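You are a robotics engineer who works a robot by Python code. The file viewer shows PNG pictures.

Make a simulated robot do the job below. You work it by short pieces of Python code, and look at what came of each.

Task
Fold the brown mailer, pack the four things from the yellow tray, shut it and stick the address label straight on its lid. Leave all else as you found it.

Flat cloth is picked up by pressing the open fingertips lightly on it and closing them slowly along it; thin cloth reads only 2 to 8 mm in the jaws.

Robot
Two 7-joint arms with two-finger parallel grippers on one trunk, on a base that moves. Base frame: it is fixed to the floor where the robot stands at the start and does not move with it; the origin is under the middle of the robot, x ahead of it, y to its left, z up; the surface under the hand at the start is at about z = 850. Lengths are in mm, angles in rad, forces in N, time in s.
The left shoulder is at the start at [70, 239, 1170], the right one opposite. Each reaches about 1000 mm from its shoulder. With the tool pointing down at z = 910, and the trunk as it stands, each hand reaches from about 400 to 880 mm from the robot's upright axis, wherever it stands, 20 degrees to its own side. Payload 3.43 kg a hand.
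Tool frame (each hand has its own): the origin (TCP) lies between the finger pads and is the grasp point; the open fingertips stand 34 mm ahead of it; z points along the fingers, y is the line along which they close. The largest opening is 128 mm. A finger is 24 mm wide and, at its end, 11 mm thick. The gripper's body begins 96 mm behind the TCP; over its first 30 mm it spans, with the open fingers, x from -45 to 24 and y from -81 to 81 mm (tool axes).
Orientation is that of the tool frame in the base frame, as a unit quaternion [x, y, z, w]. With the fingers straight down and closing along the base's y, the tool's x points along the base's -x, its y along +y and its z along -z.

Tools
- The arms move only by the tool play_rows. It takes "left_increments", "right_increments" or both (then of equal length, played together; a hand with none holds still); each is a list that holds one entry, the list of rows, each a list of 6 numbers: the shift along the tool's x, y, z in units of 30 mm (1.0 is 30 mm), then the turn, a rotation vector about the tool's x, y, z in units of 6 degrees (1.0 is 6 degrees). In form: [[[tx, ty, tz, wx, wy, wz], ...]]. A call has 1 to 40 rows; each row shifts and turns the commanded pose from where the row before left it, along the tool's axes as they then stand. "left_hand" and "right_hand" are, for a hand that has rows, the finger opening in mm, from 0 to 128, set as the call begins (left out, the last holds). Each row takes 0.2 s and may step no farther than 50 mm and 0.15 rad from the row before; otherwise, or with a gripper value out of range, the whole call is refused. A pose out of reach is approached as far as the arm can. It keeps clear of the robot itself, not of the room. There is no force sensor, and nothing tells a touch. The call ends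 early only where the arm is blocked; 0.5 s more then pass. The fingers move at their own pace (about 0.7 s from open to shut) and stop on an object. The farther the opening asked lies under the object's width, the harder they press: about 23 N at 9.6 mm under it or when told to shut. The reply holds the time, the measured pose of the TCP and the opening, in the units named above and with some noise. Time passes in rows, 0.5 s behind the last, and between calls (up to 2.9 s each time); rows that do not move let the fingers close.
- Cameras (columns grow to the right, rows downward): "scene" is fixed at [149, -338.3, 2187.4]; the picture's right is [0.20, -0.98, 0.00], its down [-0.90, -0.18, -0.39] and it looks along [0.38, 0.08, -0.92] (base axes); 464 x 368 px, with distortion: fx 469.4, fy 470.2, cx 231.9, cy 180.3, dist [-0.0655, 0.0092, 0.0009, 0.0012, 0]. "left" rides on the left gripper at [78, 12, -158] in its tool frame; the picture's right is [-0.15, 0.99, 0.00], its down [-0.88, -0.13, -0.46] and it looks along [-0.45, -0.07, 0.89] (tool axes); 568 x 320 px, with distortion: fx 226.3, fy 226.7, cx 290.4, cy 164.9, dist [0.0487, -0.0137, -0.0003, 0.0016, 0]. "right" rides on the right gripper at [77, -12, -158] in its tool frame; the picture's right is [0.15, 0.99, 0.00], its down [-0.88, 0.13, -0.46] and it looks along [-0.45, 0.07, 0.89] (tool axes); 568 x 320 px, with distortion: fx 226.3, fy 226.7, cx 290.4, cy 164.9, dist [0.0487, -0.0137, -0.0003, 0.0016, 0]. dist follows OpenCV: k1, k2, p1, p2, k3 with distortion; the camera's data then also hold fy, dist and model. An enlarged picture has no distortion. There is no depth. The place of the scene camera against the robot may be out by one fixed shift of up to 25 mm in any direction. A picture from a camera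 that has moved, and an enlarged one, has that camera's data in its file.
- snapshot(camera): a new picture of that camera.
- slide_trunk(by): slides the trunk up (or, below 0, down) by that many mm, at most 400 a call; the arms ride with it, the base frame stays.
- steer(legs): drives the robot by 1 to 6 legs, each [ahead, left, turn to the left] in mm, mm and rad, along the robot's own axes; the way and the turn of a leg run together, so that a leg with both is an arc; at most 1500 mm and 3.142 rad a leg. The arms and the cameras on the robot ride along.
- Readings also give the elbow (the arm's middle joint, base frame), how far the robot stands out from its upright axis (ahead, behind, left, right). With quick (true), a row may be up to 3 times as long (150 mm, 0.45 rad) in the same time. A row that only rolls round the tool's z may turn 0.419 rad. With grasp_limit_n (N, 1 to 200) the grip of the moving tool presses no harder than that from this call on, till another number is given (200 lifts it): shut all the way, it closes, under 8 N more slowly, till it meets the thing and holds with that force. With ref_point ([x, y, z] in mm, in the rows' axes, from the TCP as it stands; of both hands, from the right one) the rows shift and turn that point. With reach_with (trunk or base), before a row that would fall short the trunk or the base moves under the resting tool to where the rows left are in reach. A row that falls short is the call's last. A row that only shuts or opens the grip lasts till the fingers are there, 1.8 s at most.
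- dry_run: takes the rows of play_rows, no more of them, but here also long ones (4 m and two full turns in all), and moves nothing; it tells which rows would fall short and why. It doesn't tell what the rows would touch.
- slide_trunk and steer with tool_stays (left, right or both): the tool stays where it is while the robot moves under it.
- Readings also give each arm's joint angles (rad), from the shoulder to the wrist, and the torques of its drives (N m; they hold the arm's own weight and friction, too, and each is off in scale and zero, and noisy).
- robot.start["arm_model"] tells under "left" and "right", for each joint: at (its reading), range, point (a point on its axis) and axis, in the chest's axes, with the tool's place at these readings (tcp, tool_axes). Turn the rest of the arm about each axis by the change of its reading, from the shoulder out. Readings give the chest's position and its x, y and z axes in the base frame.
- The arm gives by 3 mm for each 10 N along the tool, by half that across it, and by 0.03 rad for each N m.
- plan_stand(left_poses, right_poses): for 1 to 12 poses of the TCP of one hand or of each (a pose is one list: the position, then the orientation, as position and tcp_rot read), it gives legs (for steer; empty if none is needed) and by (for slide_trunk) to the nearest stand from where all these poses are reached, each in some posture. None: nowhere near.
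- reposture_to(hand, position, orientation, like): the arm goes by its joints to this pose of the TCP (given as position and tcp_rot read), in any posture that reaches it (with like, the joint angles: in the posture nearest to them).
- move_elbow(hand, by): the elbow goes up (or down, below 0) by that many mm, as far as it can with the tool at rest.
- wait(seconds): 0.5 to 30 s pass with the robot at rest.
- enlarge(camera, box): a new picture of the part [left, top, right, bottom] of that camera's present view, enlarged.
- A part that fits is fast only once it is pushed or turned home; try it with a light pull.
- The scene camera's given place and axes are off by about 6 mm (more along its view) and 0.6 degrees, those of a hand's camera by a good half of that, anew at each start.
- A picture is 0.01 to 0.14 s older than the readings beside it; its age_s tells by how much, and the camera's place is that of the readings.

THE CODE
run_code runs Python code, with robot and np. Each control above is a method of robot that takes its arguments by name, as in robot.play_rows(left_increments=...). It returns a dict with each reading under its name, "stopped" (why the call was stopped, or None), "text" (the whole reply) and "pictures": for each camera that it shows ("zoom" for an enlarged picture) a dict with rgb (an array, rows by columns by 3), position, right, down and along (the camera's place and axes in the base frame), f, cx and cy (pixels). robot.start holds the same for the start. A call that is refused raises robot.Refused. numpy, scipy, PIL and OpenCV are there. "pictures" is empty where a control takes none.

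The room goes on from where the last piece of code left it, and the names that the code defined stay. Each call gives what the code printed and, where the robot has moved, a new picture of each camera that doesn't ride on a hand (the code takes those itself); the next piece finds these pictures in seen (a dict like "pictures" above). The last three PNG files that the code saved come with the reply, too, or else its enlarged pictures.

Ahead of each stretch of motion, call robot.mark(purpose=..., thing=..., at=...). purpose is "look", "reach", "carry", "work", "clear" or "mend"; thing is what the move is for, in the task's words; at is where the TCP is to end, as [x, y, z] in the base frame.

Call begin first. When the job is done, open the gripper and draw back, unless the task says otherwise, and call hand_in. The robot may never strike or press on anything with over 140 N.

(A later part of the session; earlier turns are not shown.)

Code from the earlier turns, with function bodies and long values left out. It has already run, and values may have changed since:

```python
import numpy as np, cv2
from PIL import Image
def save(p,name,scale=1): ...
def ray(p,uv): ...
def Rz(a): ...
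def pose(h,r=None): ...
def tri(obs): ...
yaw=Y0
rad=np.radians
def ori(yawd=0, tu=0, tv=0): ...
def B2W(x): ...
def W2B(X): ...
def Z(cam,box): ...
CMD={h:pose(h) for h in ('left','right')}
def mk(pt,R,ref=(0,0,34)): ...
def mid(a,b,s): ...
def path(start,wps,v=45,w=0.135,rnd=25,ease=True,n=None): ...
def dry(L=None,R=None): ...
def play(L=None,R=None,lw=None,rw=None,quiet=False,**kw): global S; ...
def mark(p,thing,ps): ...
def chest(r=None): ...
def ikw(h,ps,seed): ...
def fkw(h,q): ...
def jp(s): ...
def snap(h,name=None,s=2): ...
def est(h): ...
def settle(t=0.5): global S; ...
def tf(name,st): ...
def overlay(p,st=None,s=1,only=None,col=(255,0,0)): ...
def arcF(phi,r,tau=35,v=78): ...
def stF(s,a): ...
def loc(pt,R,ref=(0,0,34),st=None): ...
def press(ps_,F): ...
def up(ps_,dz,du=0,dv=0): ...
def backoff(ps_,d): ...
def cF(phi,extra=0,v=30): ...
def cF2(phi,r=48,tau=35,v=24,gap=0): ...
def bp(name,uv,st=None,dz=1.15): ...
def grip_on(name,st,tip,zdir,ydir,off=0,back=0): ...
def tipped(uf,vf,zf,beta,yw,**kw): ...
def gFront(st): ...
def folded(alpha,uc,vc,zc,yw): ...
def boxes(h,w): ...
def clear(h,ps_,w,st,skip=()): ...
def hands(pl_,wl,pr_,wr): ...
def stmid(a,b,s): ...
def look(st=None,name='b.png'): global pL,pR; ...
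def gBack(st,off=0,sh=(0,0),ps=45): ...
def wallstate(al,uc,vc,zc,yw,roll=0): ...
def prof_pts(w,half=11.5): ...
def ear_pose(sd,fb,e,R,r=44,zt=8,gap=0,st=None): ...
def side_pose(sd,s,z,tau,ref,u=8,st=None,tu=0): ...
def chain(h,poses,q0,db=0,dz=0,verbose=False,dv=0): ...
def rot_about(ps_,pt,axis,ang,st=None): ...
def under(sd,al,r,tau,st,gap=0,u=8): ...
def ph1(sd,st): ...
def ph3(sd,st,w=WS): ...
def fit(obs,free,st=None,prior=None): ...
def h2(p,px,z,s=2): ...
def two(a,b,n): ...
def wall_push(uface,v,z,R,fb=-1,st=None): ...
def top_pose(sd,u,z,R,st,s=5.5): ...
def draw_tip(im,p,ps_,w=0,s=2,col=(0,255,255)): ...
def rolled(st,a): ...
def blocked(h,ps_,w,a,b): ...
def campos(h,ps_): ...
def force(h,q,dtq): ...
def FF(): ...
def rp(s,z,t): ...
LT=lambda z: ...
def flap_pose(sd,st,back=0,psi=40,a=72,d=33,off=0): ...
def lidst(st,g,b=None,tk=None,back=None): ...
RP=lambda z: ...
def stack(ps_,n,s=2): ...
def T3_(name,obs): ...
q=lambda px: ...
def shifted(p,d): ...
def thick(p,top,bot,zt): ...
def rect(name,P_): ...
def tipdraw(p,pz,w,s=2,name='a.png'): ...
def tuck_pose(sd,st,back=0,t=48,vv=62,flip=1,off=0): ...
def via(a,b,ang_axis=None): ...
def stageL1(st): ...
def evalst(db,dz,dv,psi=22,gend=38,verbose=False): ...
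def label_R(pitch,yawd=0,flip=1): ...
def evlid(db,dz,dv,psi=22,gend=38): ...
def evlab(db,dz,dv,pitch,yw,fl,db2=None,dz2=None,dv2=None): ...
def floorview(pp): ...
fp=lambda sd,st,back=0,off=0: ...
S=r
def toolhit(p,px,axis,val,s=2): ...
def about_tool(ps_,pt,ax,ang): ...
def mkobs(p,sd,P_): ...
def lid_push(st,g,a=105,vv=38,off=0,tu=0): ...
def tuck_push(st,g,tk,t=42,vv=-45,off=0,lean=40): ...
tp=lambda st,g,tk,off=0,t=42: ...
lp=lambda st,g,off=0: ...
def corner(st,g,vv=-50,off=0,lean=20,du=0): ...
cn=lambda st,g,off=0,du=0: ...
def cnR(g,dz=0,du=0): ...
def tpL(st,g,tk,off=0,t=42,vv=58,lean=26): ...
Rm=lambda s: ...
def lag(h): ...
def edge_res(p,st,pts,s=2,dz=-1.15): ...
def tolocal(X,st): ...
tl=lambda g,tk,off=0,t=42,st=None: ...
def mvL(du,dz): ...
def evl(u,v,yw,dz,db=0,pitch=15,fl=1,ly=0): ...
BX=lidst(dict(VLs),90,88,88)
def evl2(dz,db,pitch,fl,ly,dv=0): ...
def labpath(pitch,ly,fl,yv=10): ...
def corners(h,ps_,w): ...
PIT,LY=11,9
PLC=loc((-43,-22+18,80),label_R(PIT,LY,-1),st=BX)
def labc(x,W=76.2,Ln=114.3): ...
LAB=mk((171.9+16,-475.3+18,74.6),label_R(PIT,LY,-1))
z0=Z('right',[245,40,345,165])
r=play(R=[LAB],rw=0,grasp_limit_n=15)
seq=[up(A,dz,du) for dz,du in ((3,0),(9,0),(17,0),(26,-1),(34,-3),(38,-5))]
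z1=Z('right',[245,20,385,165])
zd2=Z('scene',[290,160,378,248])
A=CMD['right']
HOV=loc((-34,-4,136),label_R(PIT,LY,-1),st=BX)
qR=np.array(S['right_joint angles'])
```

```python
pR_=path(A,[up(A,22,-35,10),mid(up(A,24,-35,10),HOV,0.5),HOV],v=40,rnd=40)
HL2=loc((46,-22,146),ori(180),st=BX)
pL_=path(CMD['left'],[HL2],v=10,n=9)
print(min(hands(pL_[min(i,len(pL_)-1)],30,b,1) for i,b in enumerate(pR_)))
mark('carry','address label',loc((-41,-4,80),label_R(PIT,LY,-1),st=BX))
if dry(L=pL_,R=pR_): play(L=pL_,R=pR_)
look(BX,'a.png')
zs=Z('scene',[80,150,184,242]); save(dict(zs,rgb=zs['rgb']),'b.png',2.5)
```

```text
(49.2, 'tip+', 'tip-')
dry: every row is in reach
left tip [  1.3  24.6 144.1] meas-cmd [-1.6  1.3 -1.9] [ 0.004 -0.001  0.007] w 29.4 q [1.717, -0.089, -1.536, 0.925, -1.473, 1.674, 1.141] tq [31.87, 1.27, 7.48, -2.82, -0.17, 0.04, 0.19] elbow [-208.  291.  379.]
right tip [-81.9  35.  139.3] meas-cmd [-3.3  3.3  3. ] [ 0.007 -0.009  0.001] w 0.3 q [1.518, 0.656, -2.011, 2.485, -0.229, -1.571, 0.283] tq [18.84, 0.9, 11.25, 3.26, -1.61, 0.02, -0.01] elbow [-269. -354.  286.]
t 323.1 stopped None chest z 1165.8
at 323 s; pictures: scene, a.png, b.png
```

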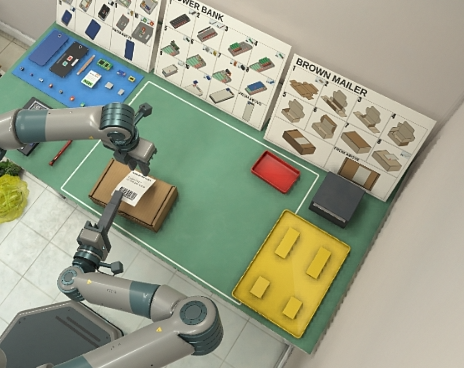

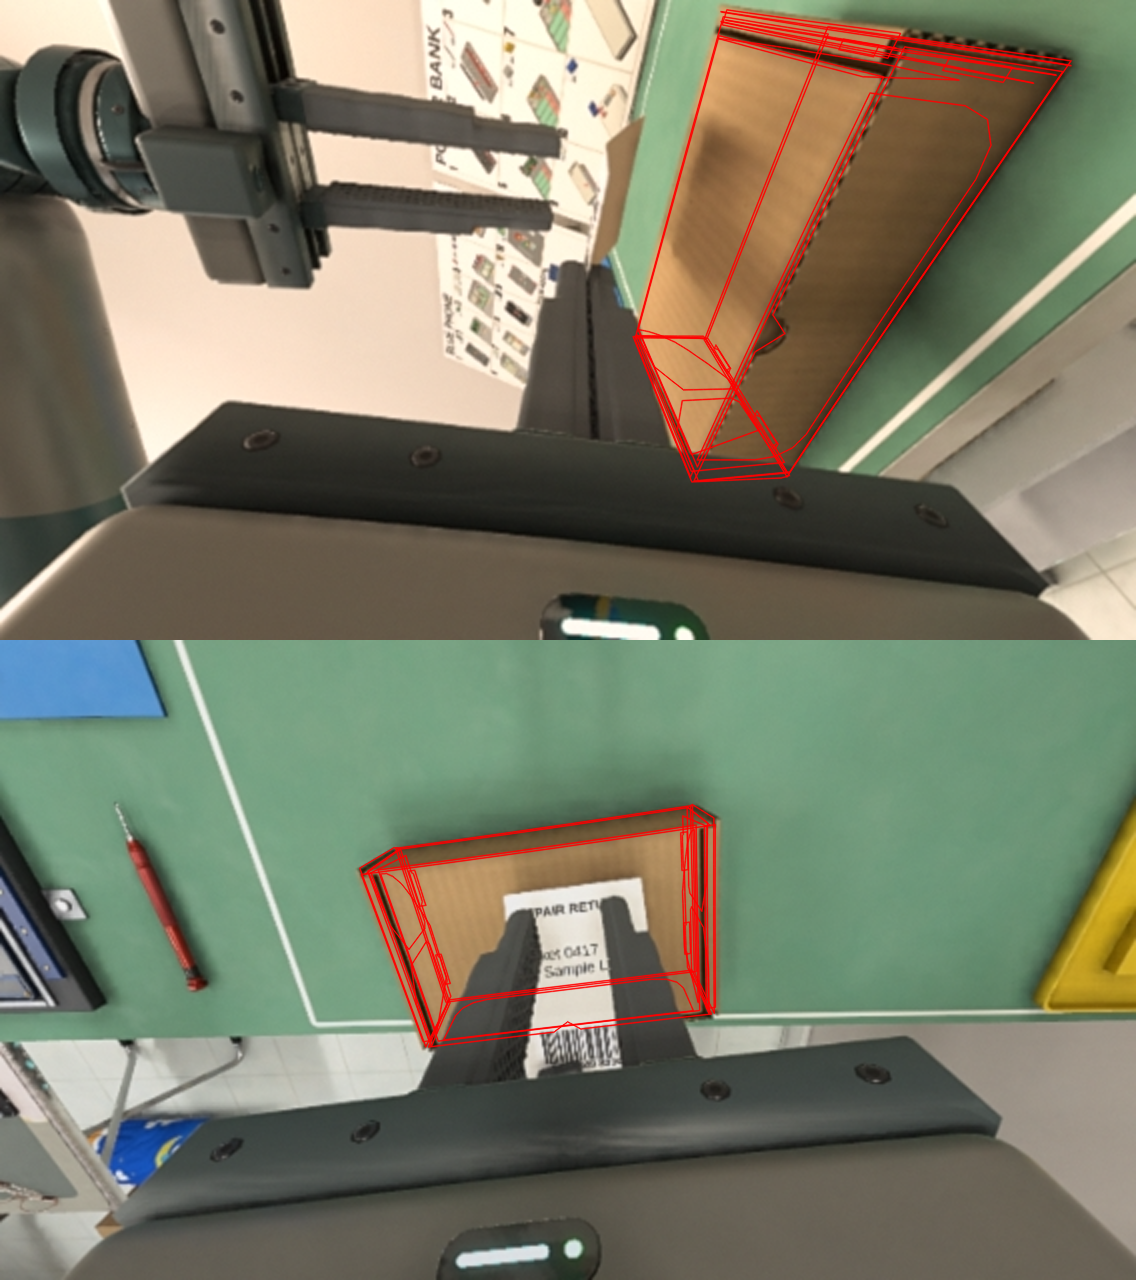

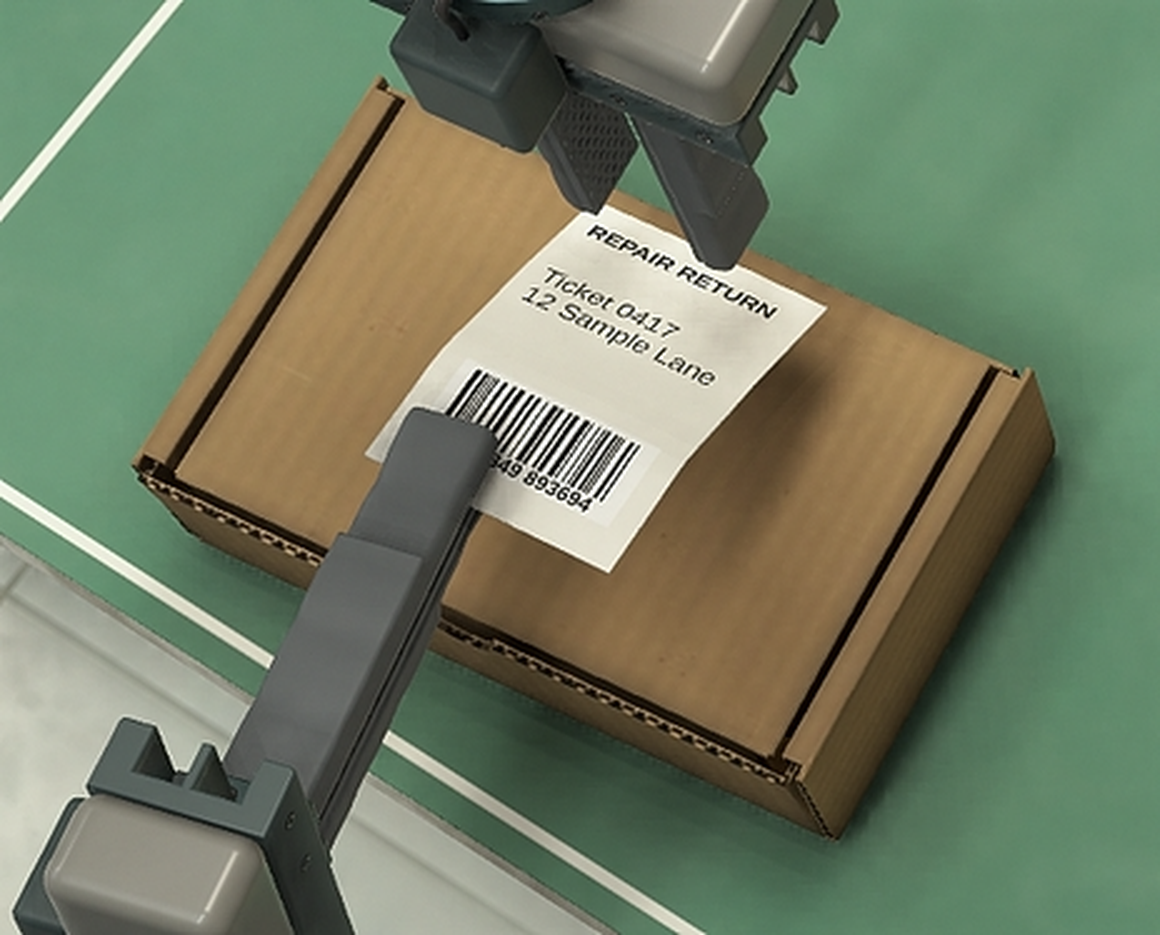

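```python
zl=Z('left',[170,75,375,215]); zr=Z('right',[285,0,545,245]); zr2=Z('right',[275,50,345,140])
Image.fromarray(np.vstack([cv2.resize(x['rgb'],None,fx=2.5,fy=2.5,interpolation=cv2.INTER_CUBIC) for x in (zl,)])).save('a.png')
Image.fromarray(np.vstack([cv2.resize(x['rgb'],None,fx=2,fy=2,interpolation=cv2.INTER_CUBIC) for x in (zr,zr2)])).save('b.png')
```

```text
at 323 s; pictures: a.png, b.png
```

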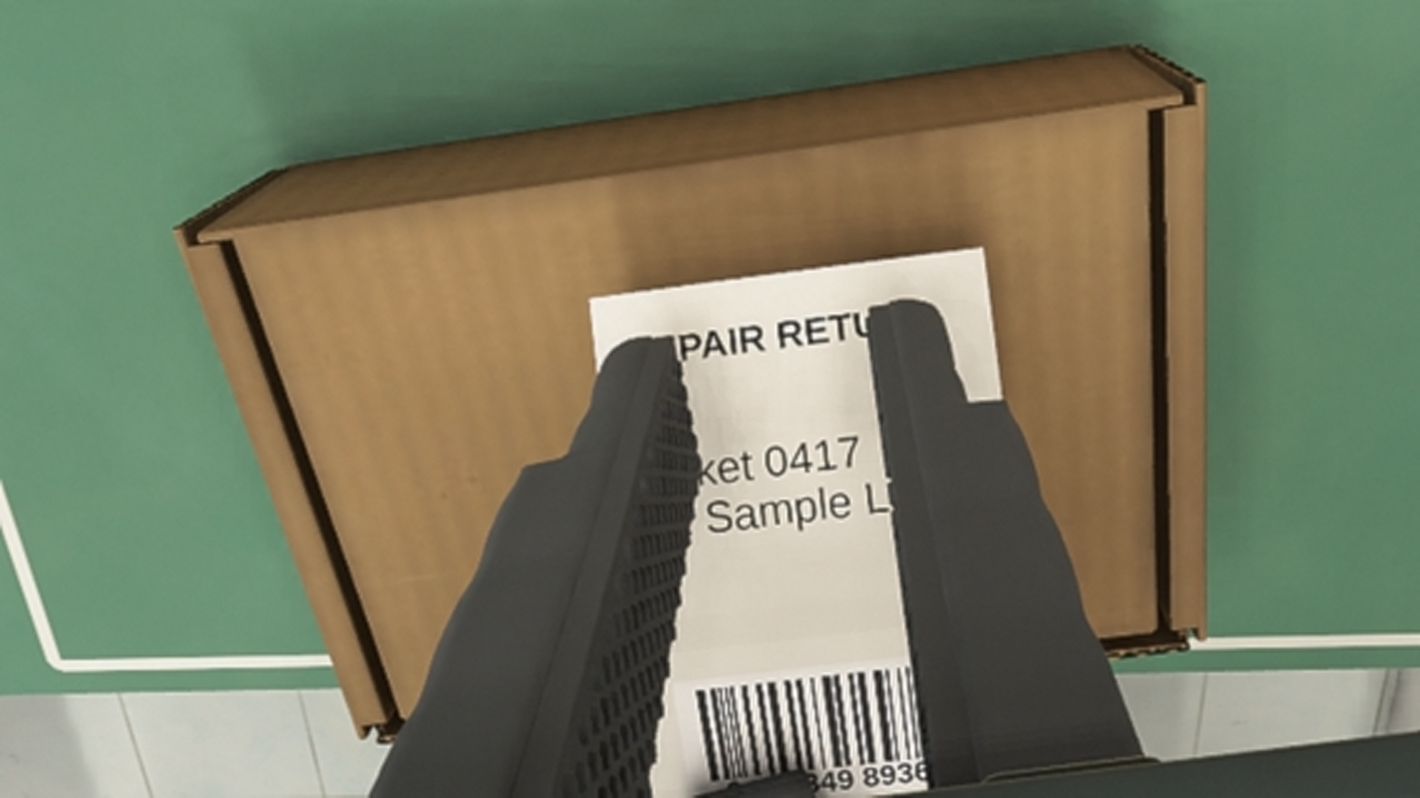

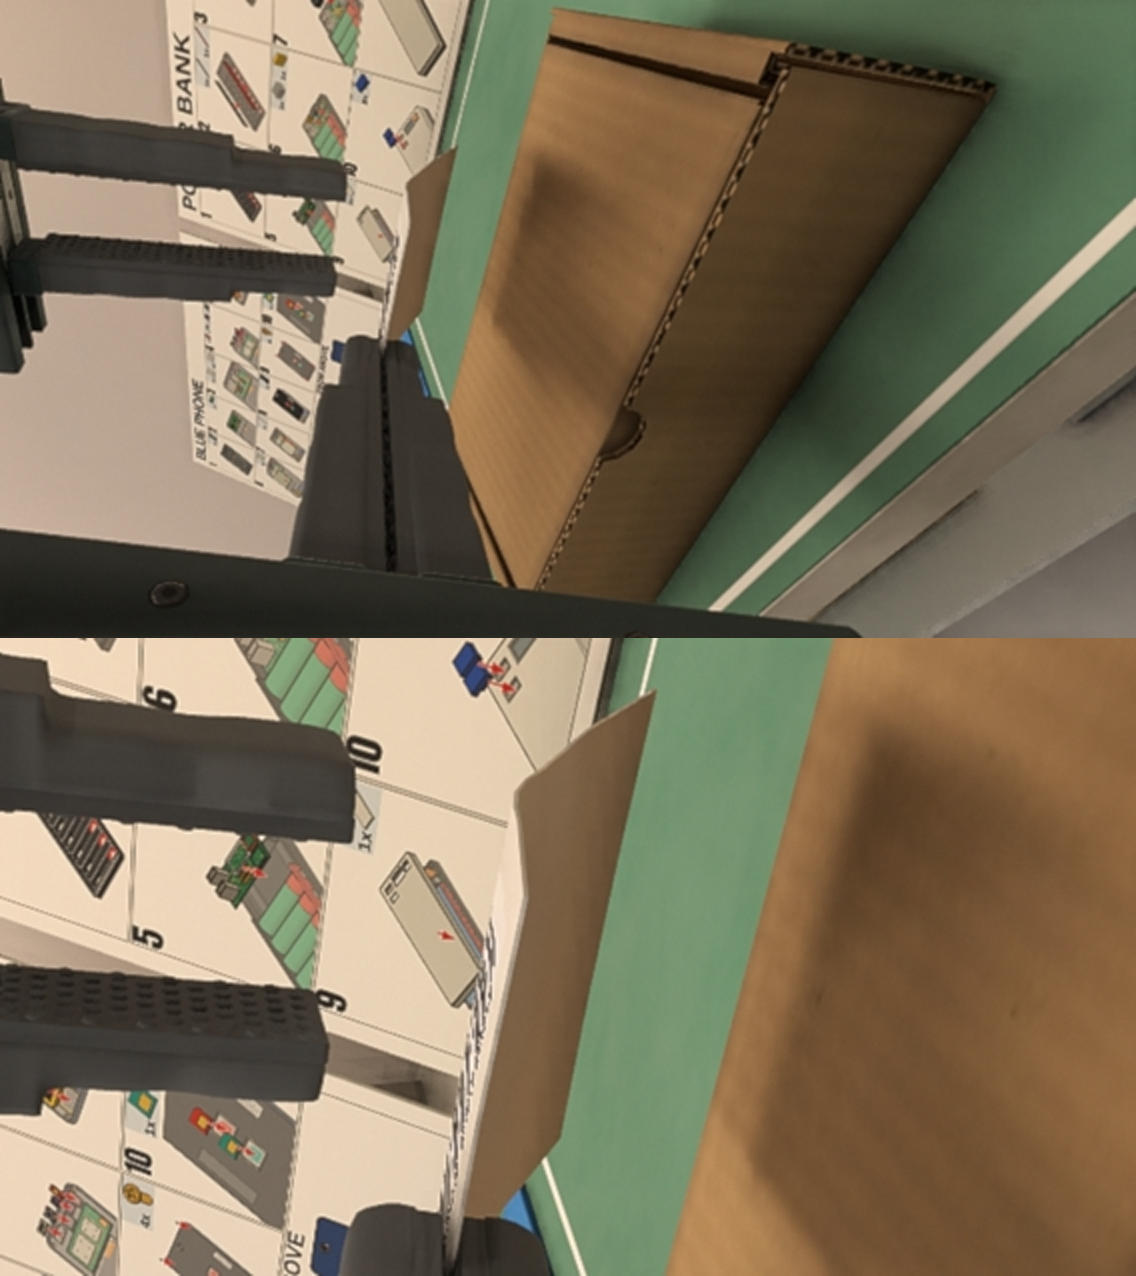

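```python
def inbox(p,st):
    """the picture with its camera moved so that the box frame coincides with the bench frame"""
    Rb,t=tf('floor',st); t=t-Rb@np.array([0,0,1.2]); q_=dict(p)
    q_['position']=B2W(Rb.T@(W2B(p['position'])-t)); M=Rz(yaw)@Rb.T@Rz(-yaw)
    for k in ('right','down','along'): q_[k]=M@np.array(p[k])
    return q_
oL=[(zl,2.5,'outL',(67.4,170.7),(174,229),-1.2),(zl,2.5,'outR',(67.4,-170.7),(1206,82),-1.2),(zl,2.5,'outL',(66,107.7),(275,169),-1.2),(zl,2.5,'outR',(66,-107.7),(1135,43),-1.2),(zl,2.5,'outL',(-67.4,170.7),(361,741),-1.2),(zl,2.5,'outR',(-67.4,-170.7),(1206,641),-1.2)]
BL=fit(oL,['u','v','z','yaw'],BX,prior={'z':0.2})
oR=[(zr,2,'outR',(67.4,-170.7),(555,9),-1.2),(zr,2,'outR',(-67.4,-170.7),(791,42),-1.2),(zr,2,'outR',(-66,-107.7),(997,85),-1.2),(zr,2,'front',(-128.5,-104.7),(786,57),0),(zr,2,'front',(-118,0),(643,432),0),(zr,2,'lid',(258,-96.7),(763,98),-1.2)]
BR=fit(oR,['u','v','z','yaw'],BX,prior={'z':0.2,'u':0.1,'yaw':0.3})
oS=[(zs,2.5,'outL',(67.4,170.7),(381,76),-1.2),(zs,2.5,'outR',(67.4,-170.7),(1031,367),-1.2),(zs,2.5,'outR',(66,-107.7),(1056,445),-1.2),(zs,2.5,'outR',(-66,-107.7),(838,840),-1.2),(zs,2.5,'outR',(-67.4,-170.7),(801,770),-1.2),(zs,2.5,'outL',(-67.4,170.7),(133,467),-1.2)]
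BS=fit(oS,['u','v','z','yaw'],dict(BX,u=-52,v=22,z=10),prior={'z':0.2})
bl,br,bs=inbox(zl,BL),inbox(zr2,BR),inbox(zs,BS); qq=lambda px,s:(np.array(px,float)+.5)/s-.5
FRt,e=tri([(bl,qq((983,247),2.5)),(br,qq((656,51),2)),(bs,qq((827,307),2.5))]); print('far right',W2B(FRt).round(1),e)
FLt,e=tri([(bl,qq((589,298),2.5)),(br,qq((559,503),2))]); print('far left',W2B(FLt).round(1),e)
for z in (98,101,104): 
    a,b=h2(bl,(589,298),z,2.5),h2(bl,(983,247),z,2.5); print(z,a.round(1),b.round(1),np.linalg.norm(a-b).round(1),np.degrees(np.arctan2(-(a-b)[0],(a-b)[1])).round(2))
NRt,e=tri([(br,qq((527,257),2)),(bs,qq((610,573),2.5))]); print('near right',W2B(NRt).round(1),e)
a,b=h2(bs,(365,456),W2B(NRt)[2],2.5),h2(bs,(610,573),W2B(NRt)[2],2.5); print('near',a.round(1),b.round(1),np.degrees(np.arctan2(-(a-b)[0],(a-b)[1])).round(2))
P,R=pose('right',S); print('R tip',tolocal(W2B(P+34*R[:,2]),BR).round(1)-[0,0,BR['z']-1.2],lag('right'))
for nm,px_ in (('h1',(514,167)),('h2',(526,140))):
    o=W2B(br['position']); d=Rz(-yaw)@ray(br,[qq(px_,2)])[0]; print(nm,(o+d*(W2B(FRt)[1]-o[1])/d[1]).round(1))
```

```text
{'u': -46.0, 'v': 38.7, 'z': 2.7, 'yaw': 6.9} res mm [-1.   0.4 -0.  -0.2  1.2  0.3  0.3  0.5 -0.6 -0.5  0.2 -0.5]
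{'u': -44.4, 'v': 39.9, 'z': -0.8, 'yaw': 7.0} res mm [ 0.3  0.3  0.4 -0.3  0.6 -1.9  1.3  2.1  0.1 -0.2 -3.   0.3]
{'u': -52.2, 'v': 21.2, 'z': 11.7, 'yaw': 7.5} res mm [-1.   0.1  0.1  0.  -1.1  1.5  0.7 -1.5  1.   1.3  0.3 -1.3]
far right [ 49.2 -58.2  98.3] [0.6, 0.4, 0.7]
far left [50.3 17.2 98.7] [0.7, 0.7]
98 [50.4 16.7 98. ] [ 49.8 -58.4  98. ] 75.1 -0.49
101 [ 51.3  16.1 101. ] [ 50.7 -58.1 101. ] 74.2 -0.49
104 [ 52.2  15.4 104. ] [ 51.6 -57.8 104. ] 73.3 -0.49
near right [-56.4 -57.6 141.4] [0.0, 0.0]
near [-55.3  18.3 141.4] [-56.3 -57.6 141.4] -0.77
R tip [-37.8        -0.3       141.3455238] [-3.32062658  3.27440006  2.99236612]
h1 [-26.8 -58.2 136.7]
h2 [-14.2 -58.2 132.7]
at 323 s; pictures: none, as the robot has not moved
```

```python
YB=7.0
def mvb(ps_,du,dv,dz):
    d=Rz(rad(YB))@np.array([du,dv,0]); return up(ps_,dz,d[0],d[1])
A=rot_about(CMD['right'],(-3,-20.5,100),(0,0,1),0.6,st=BR)
R1=mvb(A,7.3,-1.0,-29.3)
BLc=dict(BX,u=-44.4,v=37.4,yaw=6.9)
L1=loc((44,-21.5,104),ori(180),st=BLc)
pR_=path(CMD['right'],[R1],v=9); pL_=path(CMD['left'],[L1],v=12,n=len(pR_))
print(min(hands(a,30,b,1) for a,b in zip(pL_,pR_)))
if dry(L=pL_,R=pR_): play(L=pL_,R=pR_)
zl=Z('left',[150,60,390,215]); zr2=Z('right',[275,50,345,140]); zr=Z('right',[270,0,530,245]); zs=Z('scene',[80,150,184,242])
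save(zl,'a.png',2.5); stack([zr,zr2],'b.png'); save(zs,'c.png',2.5)
```

```text
(56.2, 'tip-', 'tip-')
dry: every row is in reach
left tip [  2.5  21.9 102.6] meas-cmd [ 0.6  0.4 -1.4] [ 0.004 -0.001  0.005] w 29.4 q [1.658, -0.086, -1.564, 0.948, -1.506, 1.62, 1.154] tq [33.28, 0.73, 8.08, -2.05, -0.15, -0.07, 0.23] elbow [-207.  293.  357.]
right tip [-74.5  32.1 106.8] meas-cmd [-3.2  0.9 -0.3] [ 0.009 -0.009 -0.001] w 0.3 q [1.459, 0.66, -2.051, 2.419, -0.316, -1.52, 0.309] tq [20.2, 1.1, 10.78, 3.14, -1.5, -0.07, 0.15] elbow [-272. -356.  268.]
t 324.7 stopped None chest z 1169.4
[638, 638]
at 325 s; pictures: scene, a.png, b.png, c.png
```

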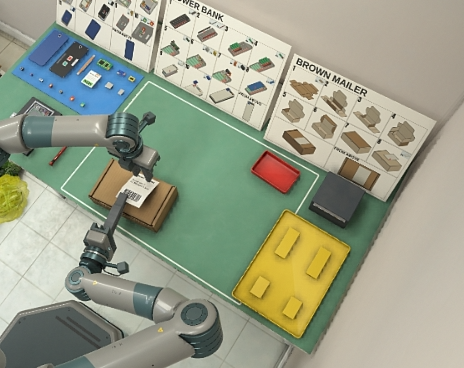

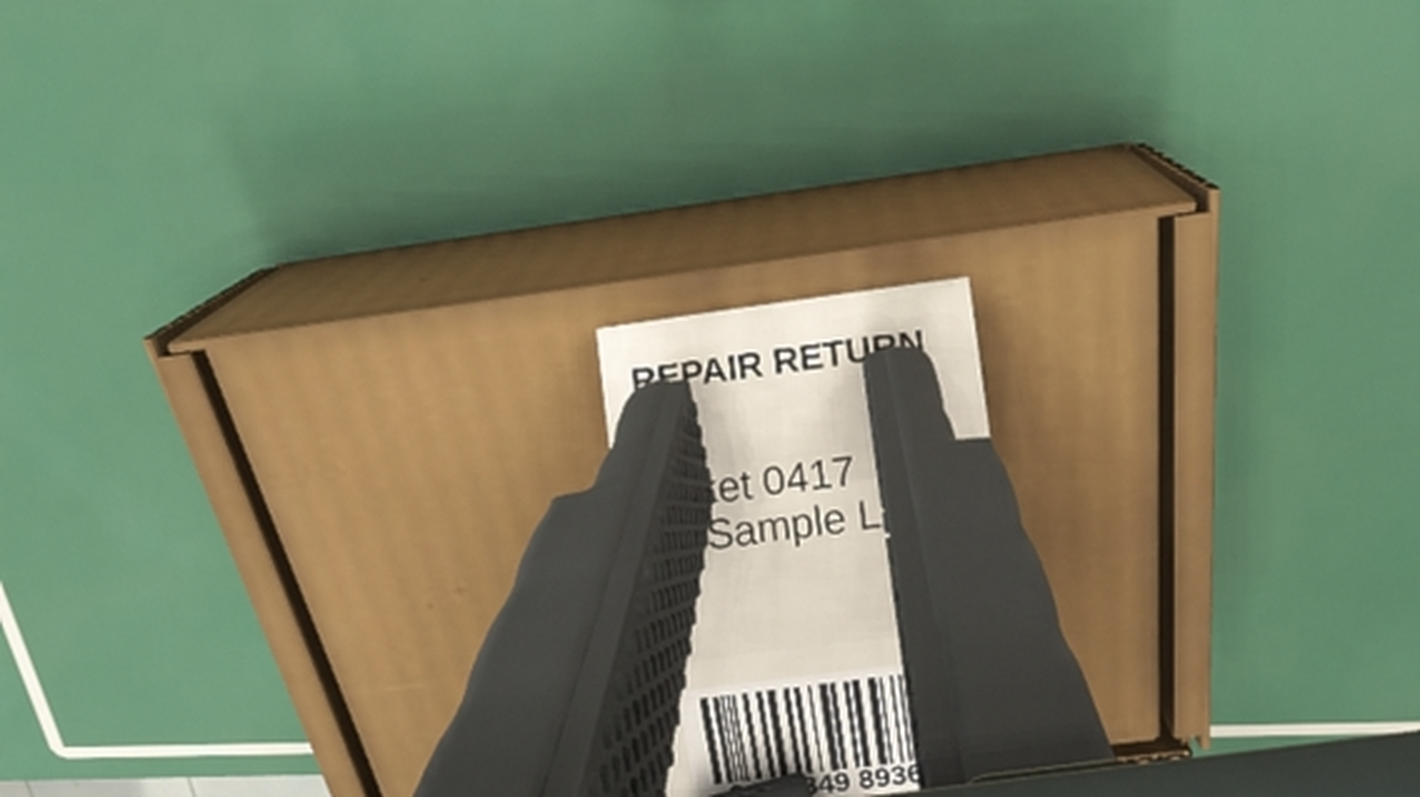

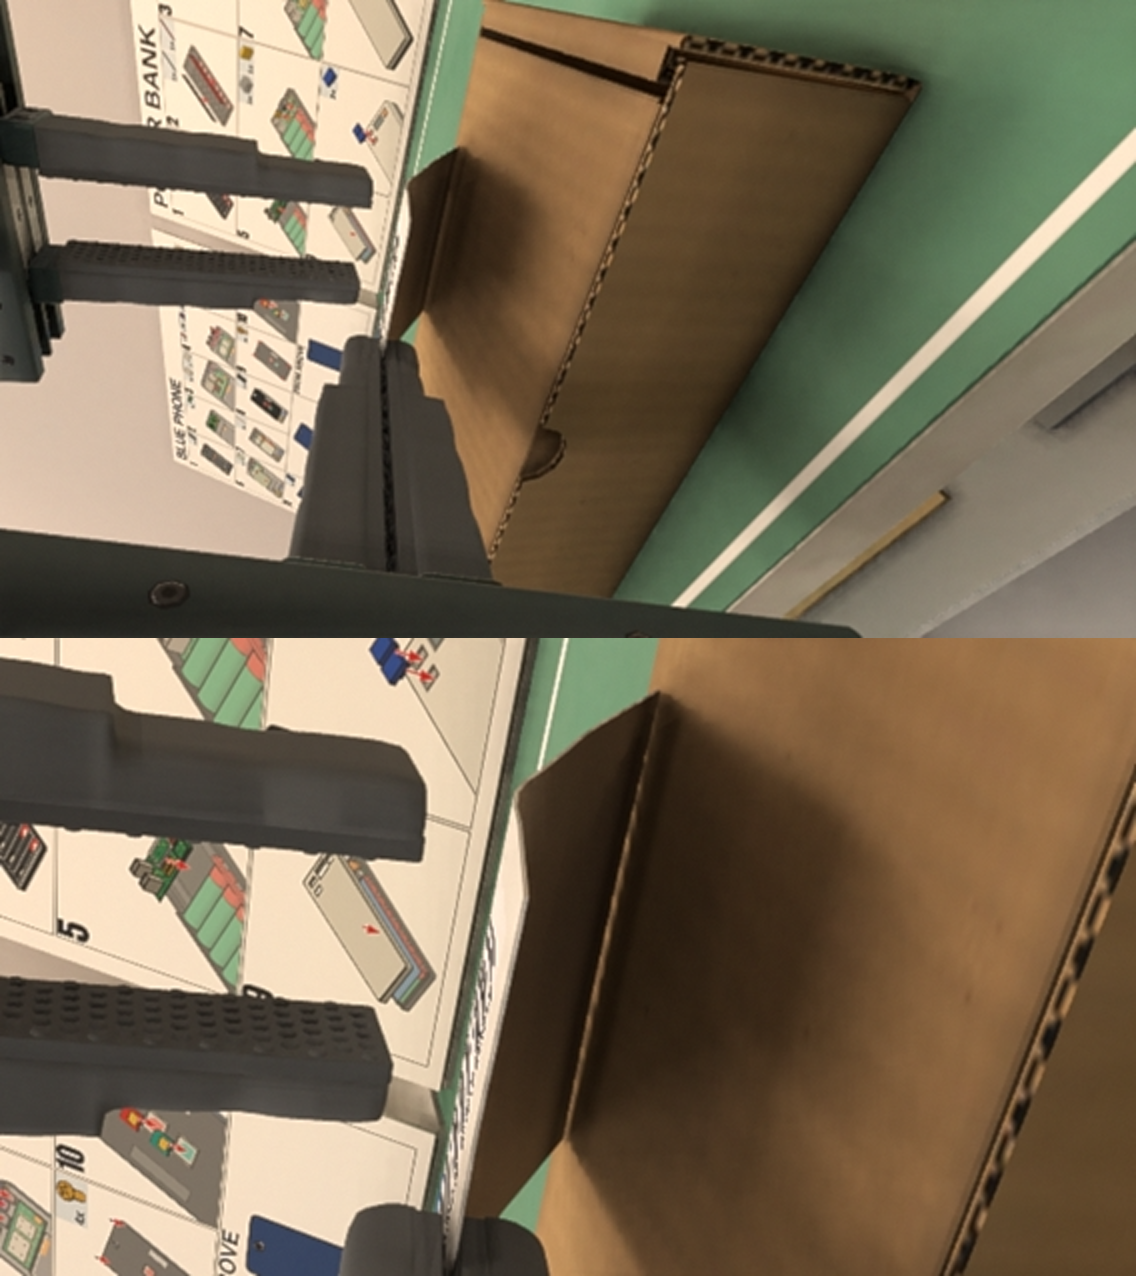

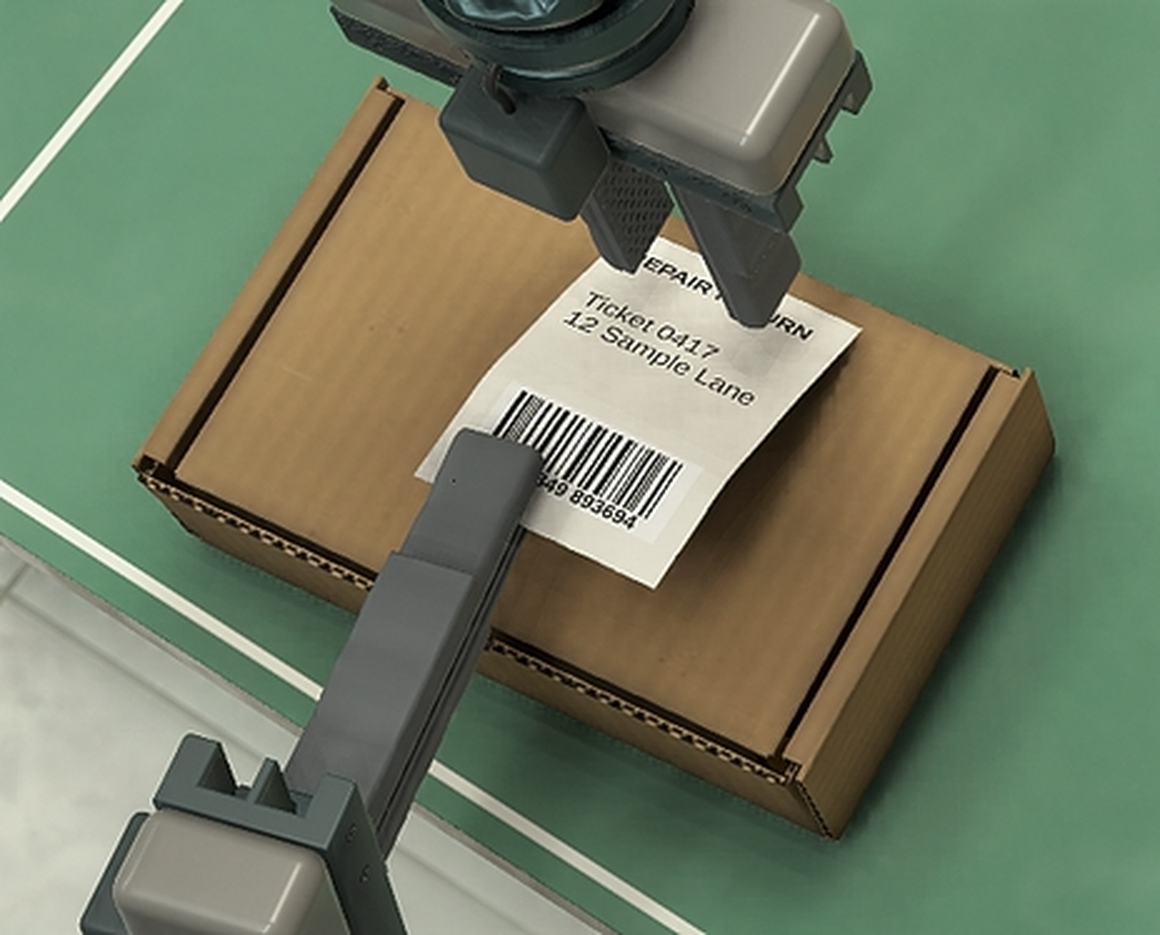

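```python
oL=[(zl,2.5,'outL',(67.4,170.7),(143,339),-1.2),(zl,2.5,'outR',(67.4,-170.7),(1220,188),-1.2),(zl,2.5,'outL',(66,107.7),(266,267),-1.2),(zl,2.5,'outR',(66,-107.7),(1140,141),-1.2),(zl,2.5,'outR',(-67.4,-170.7),(1210,750),-1.2)]
BL=fit(oL,['u','v','z','yaw'],BX,prior={'z':0.2})
oR=[(zr,2,'outR',(-67.4,-170.7),(684,36),-1.2),(zr,2,'outR',(-66,-107.7),(922,82),-1.2),(zr,2,'front',(-128.5,-104.7),(683,55),0),(zr,2,'front',(-118,0),(562,454),0),(zr,2,'lid',(258,-96.7),(662,98),-1.2),(zr,2,'lid',(128.7,-96.7),(480,38),-1.2)]
BR=fit(oR,['u','v','z','yaw'],BX,prior={'z':0.2,'u':0.1,'yaw':0.3})
bl,br,bs=inbox(zl,BL),inbox(zr2,BR),inbox(zs,BS)
FRt,e=tri([(bl,qq((969,277),2.5)),(br,qq((659,54),2)),(bs,qq((863,328),2.5))]); print('far right',W2B(FRt).round(1),e)
FLt,e=tri([(bl,qq((597,328),2.5)),(br,qq((564,501),2))]); print('far left',W2B(FLt).round(1),e)
z=67.5; a,b=h2(bl,(597,328),z,2.5),h2(bl,(969,277),z,2.5); print(z,a.round(1),b.round(1),np.linalg.norm(a-b).round(1),np.degrees(np.arctan2(-(a-b)[0],(a-b)[1])).round(2))
a,b=h2(bl,(205,351),64.8,2.5),h2(bl,(1158,216),64.8,2.5); print('lid back',a.round(1),b.round(1),np.degrees(np.arctan2(-(a-b)[0],(a-b)[1])).round(2))
NRt,e=tri([(br,qq((528,259),2)),(bs,qq((655,589),2.5))]); print('near right',W2B(NRt).round(1),e)
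P,R=pose('right',S); print('R tip',tolocal(W2B(P+34*R[:,2]),BR).round(1)-[0,0,BR['z']-1.2],lag('right'))
P,R=pose('left',S); print('L tip',tolocal(W2B(P+34*R[:,2]),BL).round(1)-[0,0,BL['z']-1.2],lag('left'))
```

```text
{'u': -43.6, 'v': 39.7, 'z': 1.4, 'yaw': 6.7} res mm [-0.9 -0.1  0.2 -0.2  0.8  0.2 -0.1  0.6  0.1 -0.5]
{'u': -45.8, 'v': 41.1, 'z': -0.2, 'yaw': 7.0} res mm [ 1.  -0.1  0.6 -1.2  0.8  1.6  0.5 -0.7 -2.7  0.4 -0.4  0.2]
far right [ 57.1 -59.5  66.2] [0.2, 0.3, 0.4]
far left [57.2 15.7 66.3] [0.1, 0.1]
67.5 [57.6 15.4 67.5] [ 57.6 -59.2  67.5] 74.6 0.01
lid back [63.1 96.3 64.8] [ 63.7 -96.7  64.8] 0.17
near right [-47.9 -59.8 109.5] [0.1, 0.1]
R tip [-29.5         -5.4        108.24031423] [-3.1827923   0.86208784 -0.30763388]
L tip [ 43.7        -23.1        102.41761225] [ 0.57879503  0.44150778 -1.4       ]
at 325 s; pictures: none, as the robot has not moved
```

```python
A=CMD['right']; AL=CMD['left']
sR=[mvb(A,du,0,dz) for du,dz in ((0,-2),(-1.7,-6.5),(-3.6,-12.5),(-5.1,-18.5),(-6.2,-23.5),(-6.8,-27),(-7,-28.3))]
sL=[mvb(AL,0,1.0*min(1,(i+1)/4),dz) for i,dz in enumerate((-1,-4,-9,-15,-21,-27,-31.5,-34.5,-37,-39,-40))]
print(min(hands(a,30,sR[min(i,len(sR)-1)],1) for i,a in enumerate(sL)))
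mark('work','address label',sL[-1])
if dry(L=sL,R=sR): play(L=sL,R=sR)
zl=Z('left',[130,50,400,215]); zr2=Z('right',[255,40,345,160]); zs=Z('scene',[80,150,184,242])
save(zl,'a.png',2.5); save(zr2,'b.png',2); save(zs,'c.png',2.5)
```

```text
(56.1, 'tip-', 'tip-')
dry: every row is in reach
left tip [ 2.6 22.6 66.5] meas-cmd [0.8 0.1 2.5] [ 0.005 -0.003  0.005] w 29.1 q [1.609, -0.079, -1.588, 0.965, -1.534, 1.574, 1.162] tq [30.41, -1.2, 7.01, -1.9, -0.16, -0.42, 0.24] elbow [-201.  298.  336.]
right tip [-79.6  32.3  77.4] meas-cmd [-1.3  2.  -1.2] [ 0.008 -0.006 -0.001] w 0.3 q [1.393, 0.654, -2.07, 2.393, -0.389, -1.524, 0.316] tq [19.24, 2.16, 11.17, 4.01, -1.53, 0.05, 0.0] elbow [-274. -357.  242.]
t 327.1 stopped None chest z 1169.5
at 327 s; pictures: scene, a.png, b.png, c.png
```

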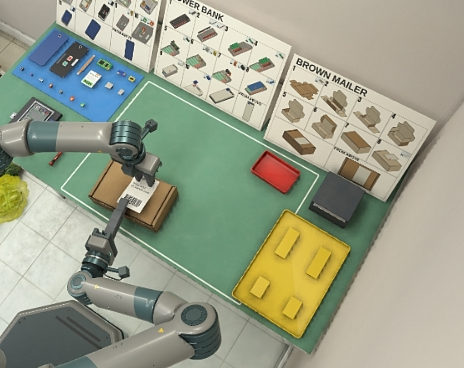

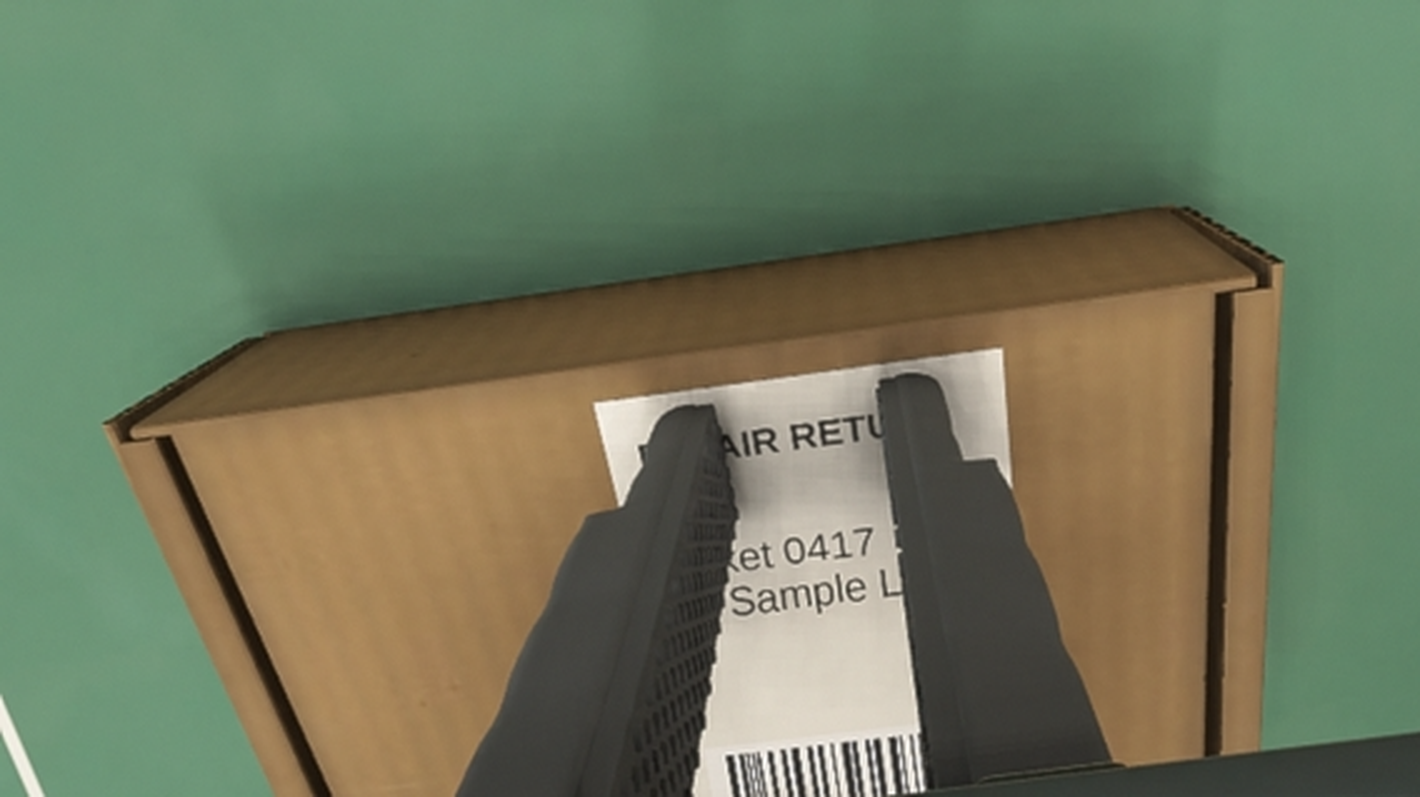

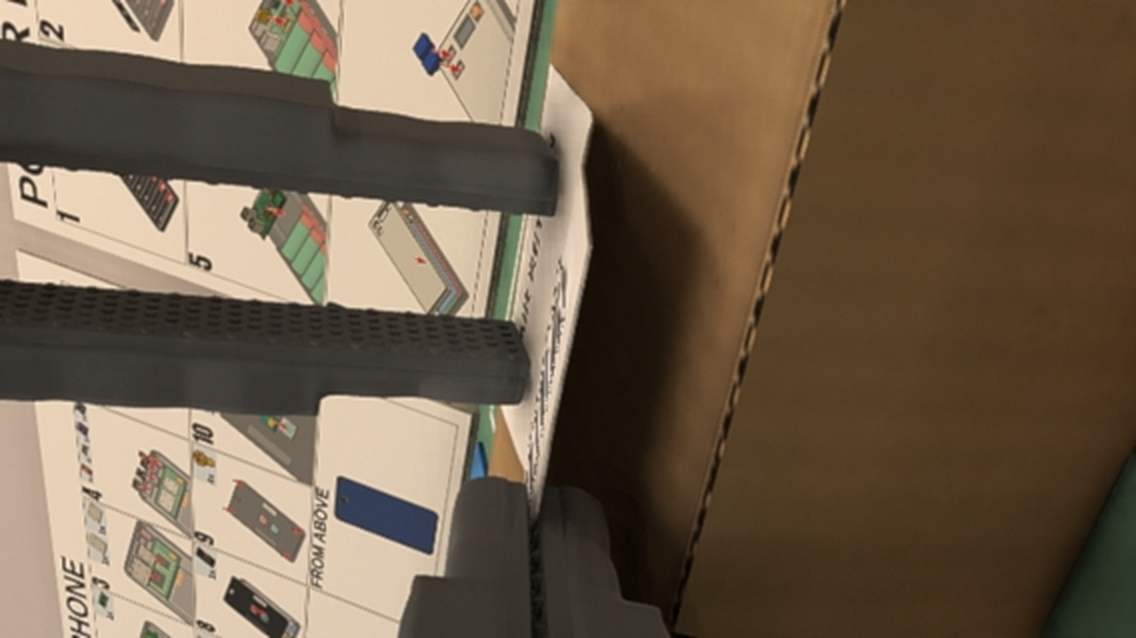

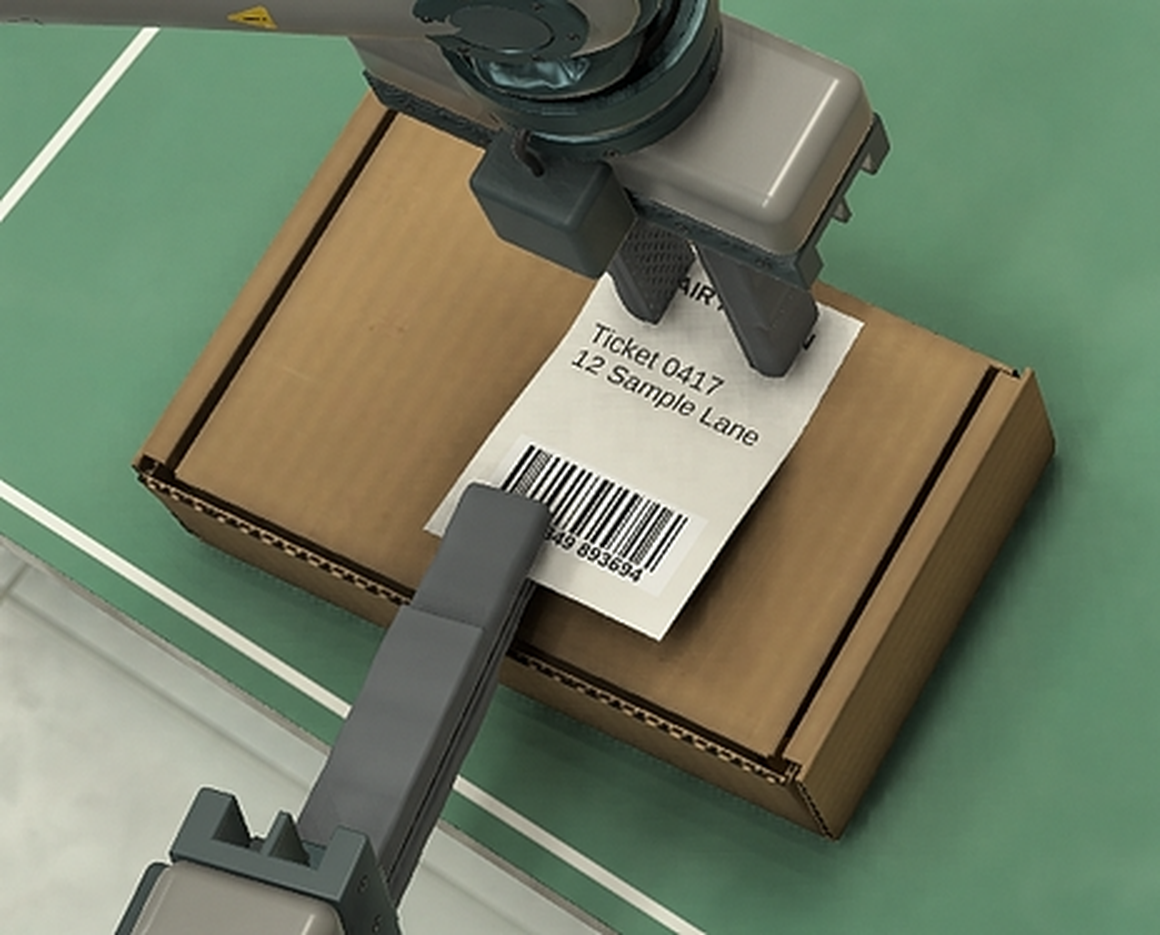

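```python
A=CMD['right']
PK=loc((-70,-150,175),label_R(52,LY+12,-1),st=BLc)
w1=mvb(A,-25,0,4)
w2=mid(mvb(A,-30,-15,45),PK,0.0); w2=mk(W2B(w2[0]+34*w2[1][:,2]),Rz(-yaw)@mid(A,PK,0.45)[1])
p1=[mvb(A,0,0,1.2)]+path(mvb(A,0,0,1.2),[w1],v=9)
p2=path(w1,[w2,PK],v=36,rnd=20)
print(len(p1),len(p2),chain('right',p1+p2,S['right_joint angles']),min(clear('right',p_,20,BLc)[0] for p_ in p2))
print(min(hands(loc((-42,-21,65),ori(180),st=BLc),30,PK,40) for _ in (0,)))
ok=dry(R=p1+p2)
```

```text
5 8 (19.6, 0.02, 130, -505, array([ 1.8802175 ,  1.19218465, -1.77732032,  2.22042309,  1.40847578,
       -0.87736904, -0.68670621])) (4.3, 'tip+', 'lid')
(49.8, 'body', 'tip-')
dry: right hand would fall short: row 7, 8, 9, 10, 11, 12, 13 (row 7: joint 4 at its end (1 is at the shoulder); short by 8.0 mm and 0.052 rad; another posture of the arm reaches the last pose; with reach_with the robot looks for a place from which the rows are in reach)
at 327 s; pictures: scene
```

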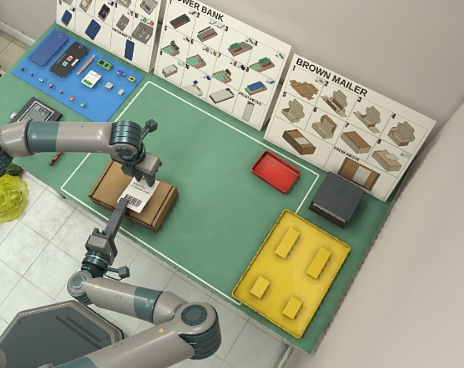

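```python
best=None
for (du,dv,dz,s),(pu,pv,pz,pp,py) in (((-14,-10,22,0.3),(-15,-200,150,55,LY+8)),((-8,-8,20,0.3),(-5,-210,150,60,LY+8)),((-18,-4,16,0.4),(-15,-200,150,60,LY+12))):
    PK=loc((pu,pv,pz),label_R(pp,py,-1),st=BLc)
    w1=mvb(A,-23,0,3.5); w2=mvb(A,du,dv,dz); w2=mk(W2B(w2[0]+34*w2[1][:,2]),Rz(-yaw)@mid(A,PK,s)[1])
    p1=[mvb(A,0,0,1.2)]+path(mvb(A,0,0,1.2),[w1],v=9)
    p2=path(w1,[w2,PK],v=36,rnd=12)
    c=chain('right',p1+p2,S['right_joint angles'])
    print(len(p1),len(p2),c,min(clear('right',p_,20,BLc)[0] for p_ in p2),min(hands(CMD['left'],30,p_,20) for p_ in p2),hands(loc((-42,-21,65),ori(180),st=BLc),30,PK,40))
    if dry(R=p1+p2) and best is None: best=(p1,p2,PK)
```

```text
5 9 (0.0, 0.04, 130, -491, array([ 1.91866371,  1.12160621, -1.90049523,  1.99891906,  1.49967084,
       -0.85148745, -0.85004211])) (1.9, 'tip+', 'lid') (53.3, 'body', 'shank-') (105.4, 'body', 'tip-')
dry: every row is in reach
5 10 (0.0, 0.05, 130, -482, array([ 1.90713296,  1.07942611, -1.87187506,  1.88993491,  1.63498138,
       -0.93100226, -0.95304824])) (1.0, 'tip+', 'lid') (43.8, 'body', 'shank-') (117.1, 'body', 'body')
dry: every row is in reach
5 10 (0.0, 0.04, 130, -487, array([ 1.90465189,  1.10407145, -1.87814596,  1.90267714,  1.7063465 ,
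       -0.88798363, -1.01211217])) (-0.6, 'tip+', 'lid') (51.4, 'body', 'shank-') (106.1, 'body', 'tip-')
dry: every row is in reach
at 327 s; pictures: scene
```

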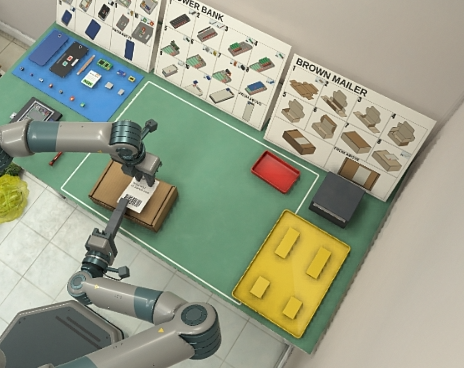

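```python
p1,p2,PK=best
mark('clear','address label',PK)
play(R=p1,rw=5)
zr2=Z('right',[255,30,345,160]); zs=Z('scene',[80,150,184,242])
save(zr2,'b.png',2); save(zs,'c.png',2.5)
```

```text
left tip [ 2.6 22.3 66.4] meas-cmd [ 0.7 -0.1  2.4] [ 0.003 -0.003  0.005] w 29.3 q [1.609, -0.079, -1.59, 0.965, -1.536, 1.573, 1.164] tq [30.09, -0.34, 7.37, -2.02, -0.04, -0.22, 0.16] elbow [-201.  298.  336.]
right tip [-104.3   28.5   83.6] meas-cmd [-3.2  1.   1.5] [ 0.008 -0.006 -0.001] w 5.0 q [1.381, 0.66, -2.089, 2.457, -0.415, -1.588, 0.3] tq [17.64, 0.65, 9.87, 3.92, -1.8, -0.31, -0.06] elbow [-275. -359.  236.]
t 328.6 stopped None chest z 1171.7
at 329 s; pictures: scene, b.png, c.png
```

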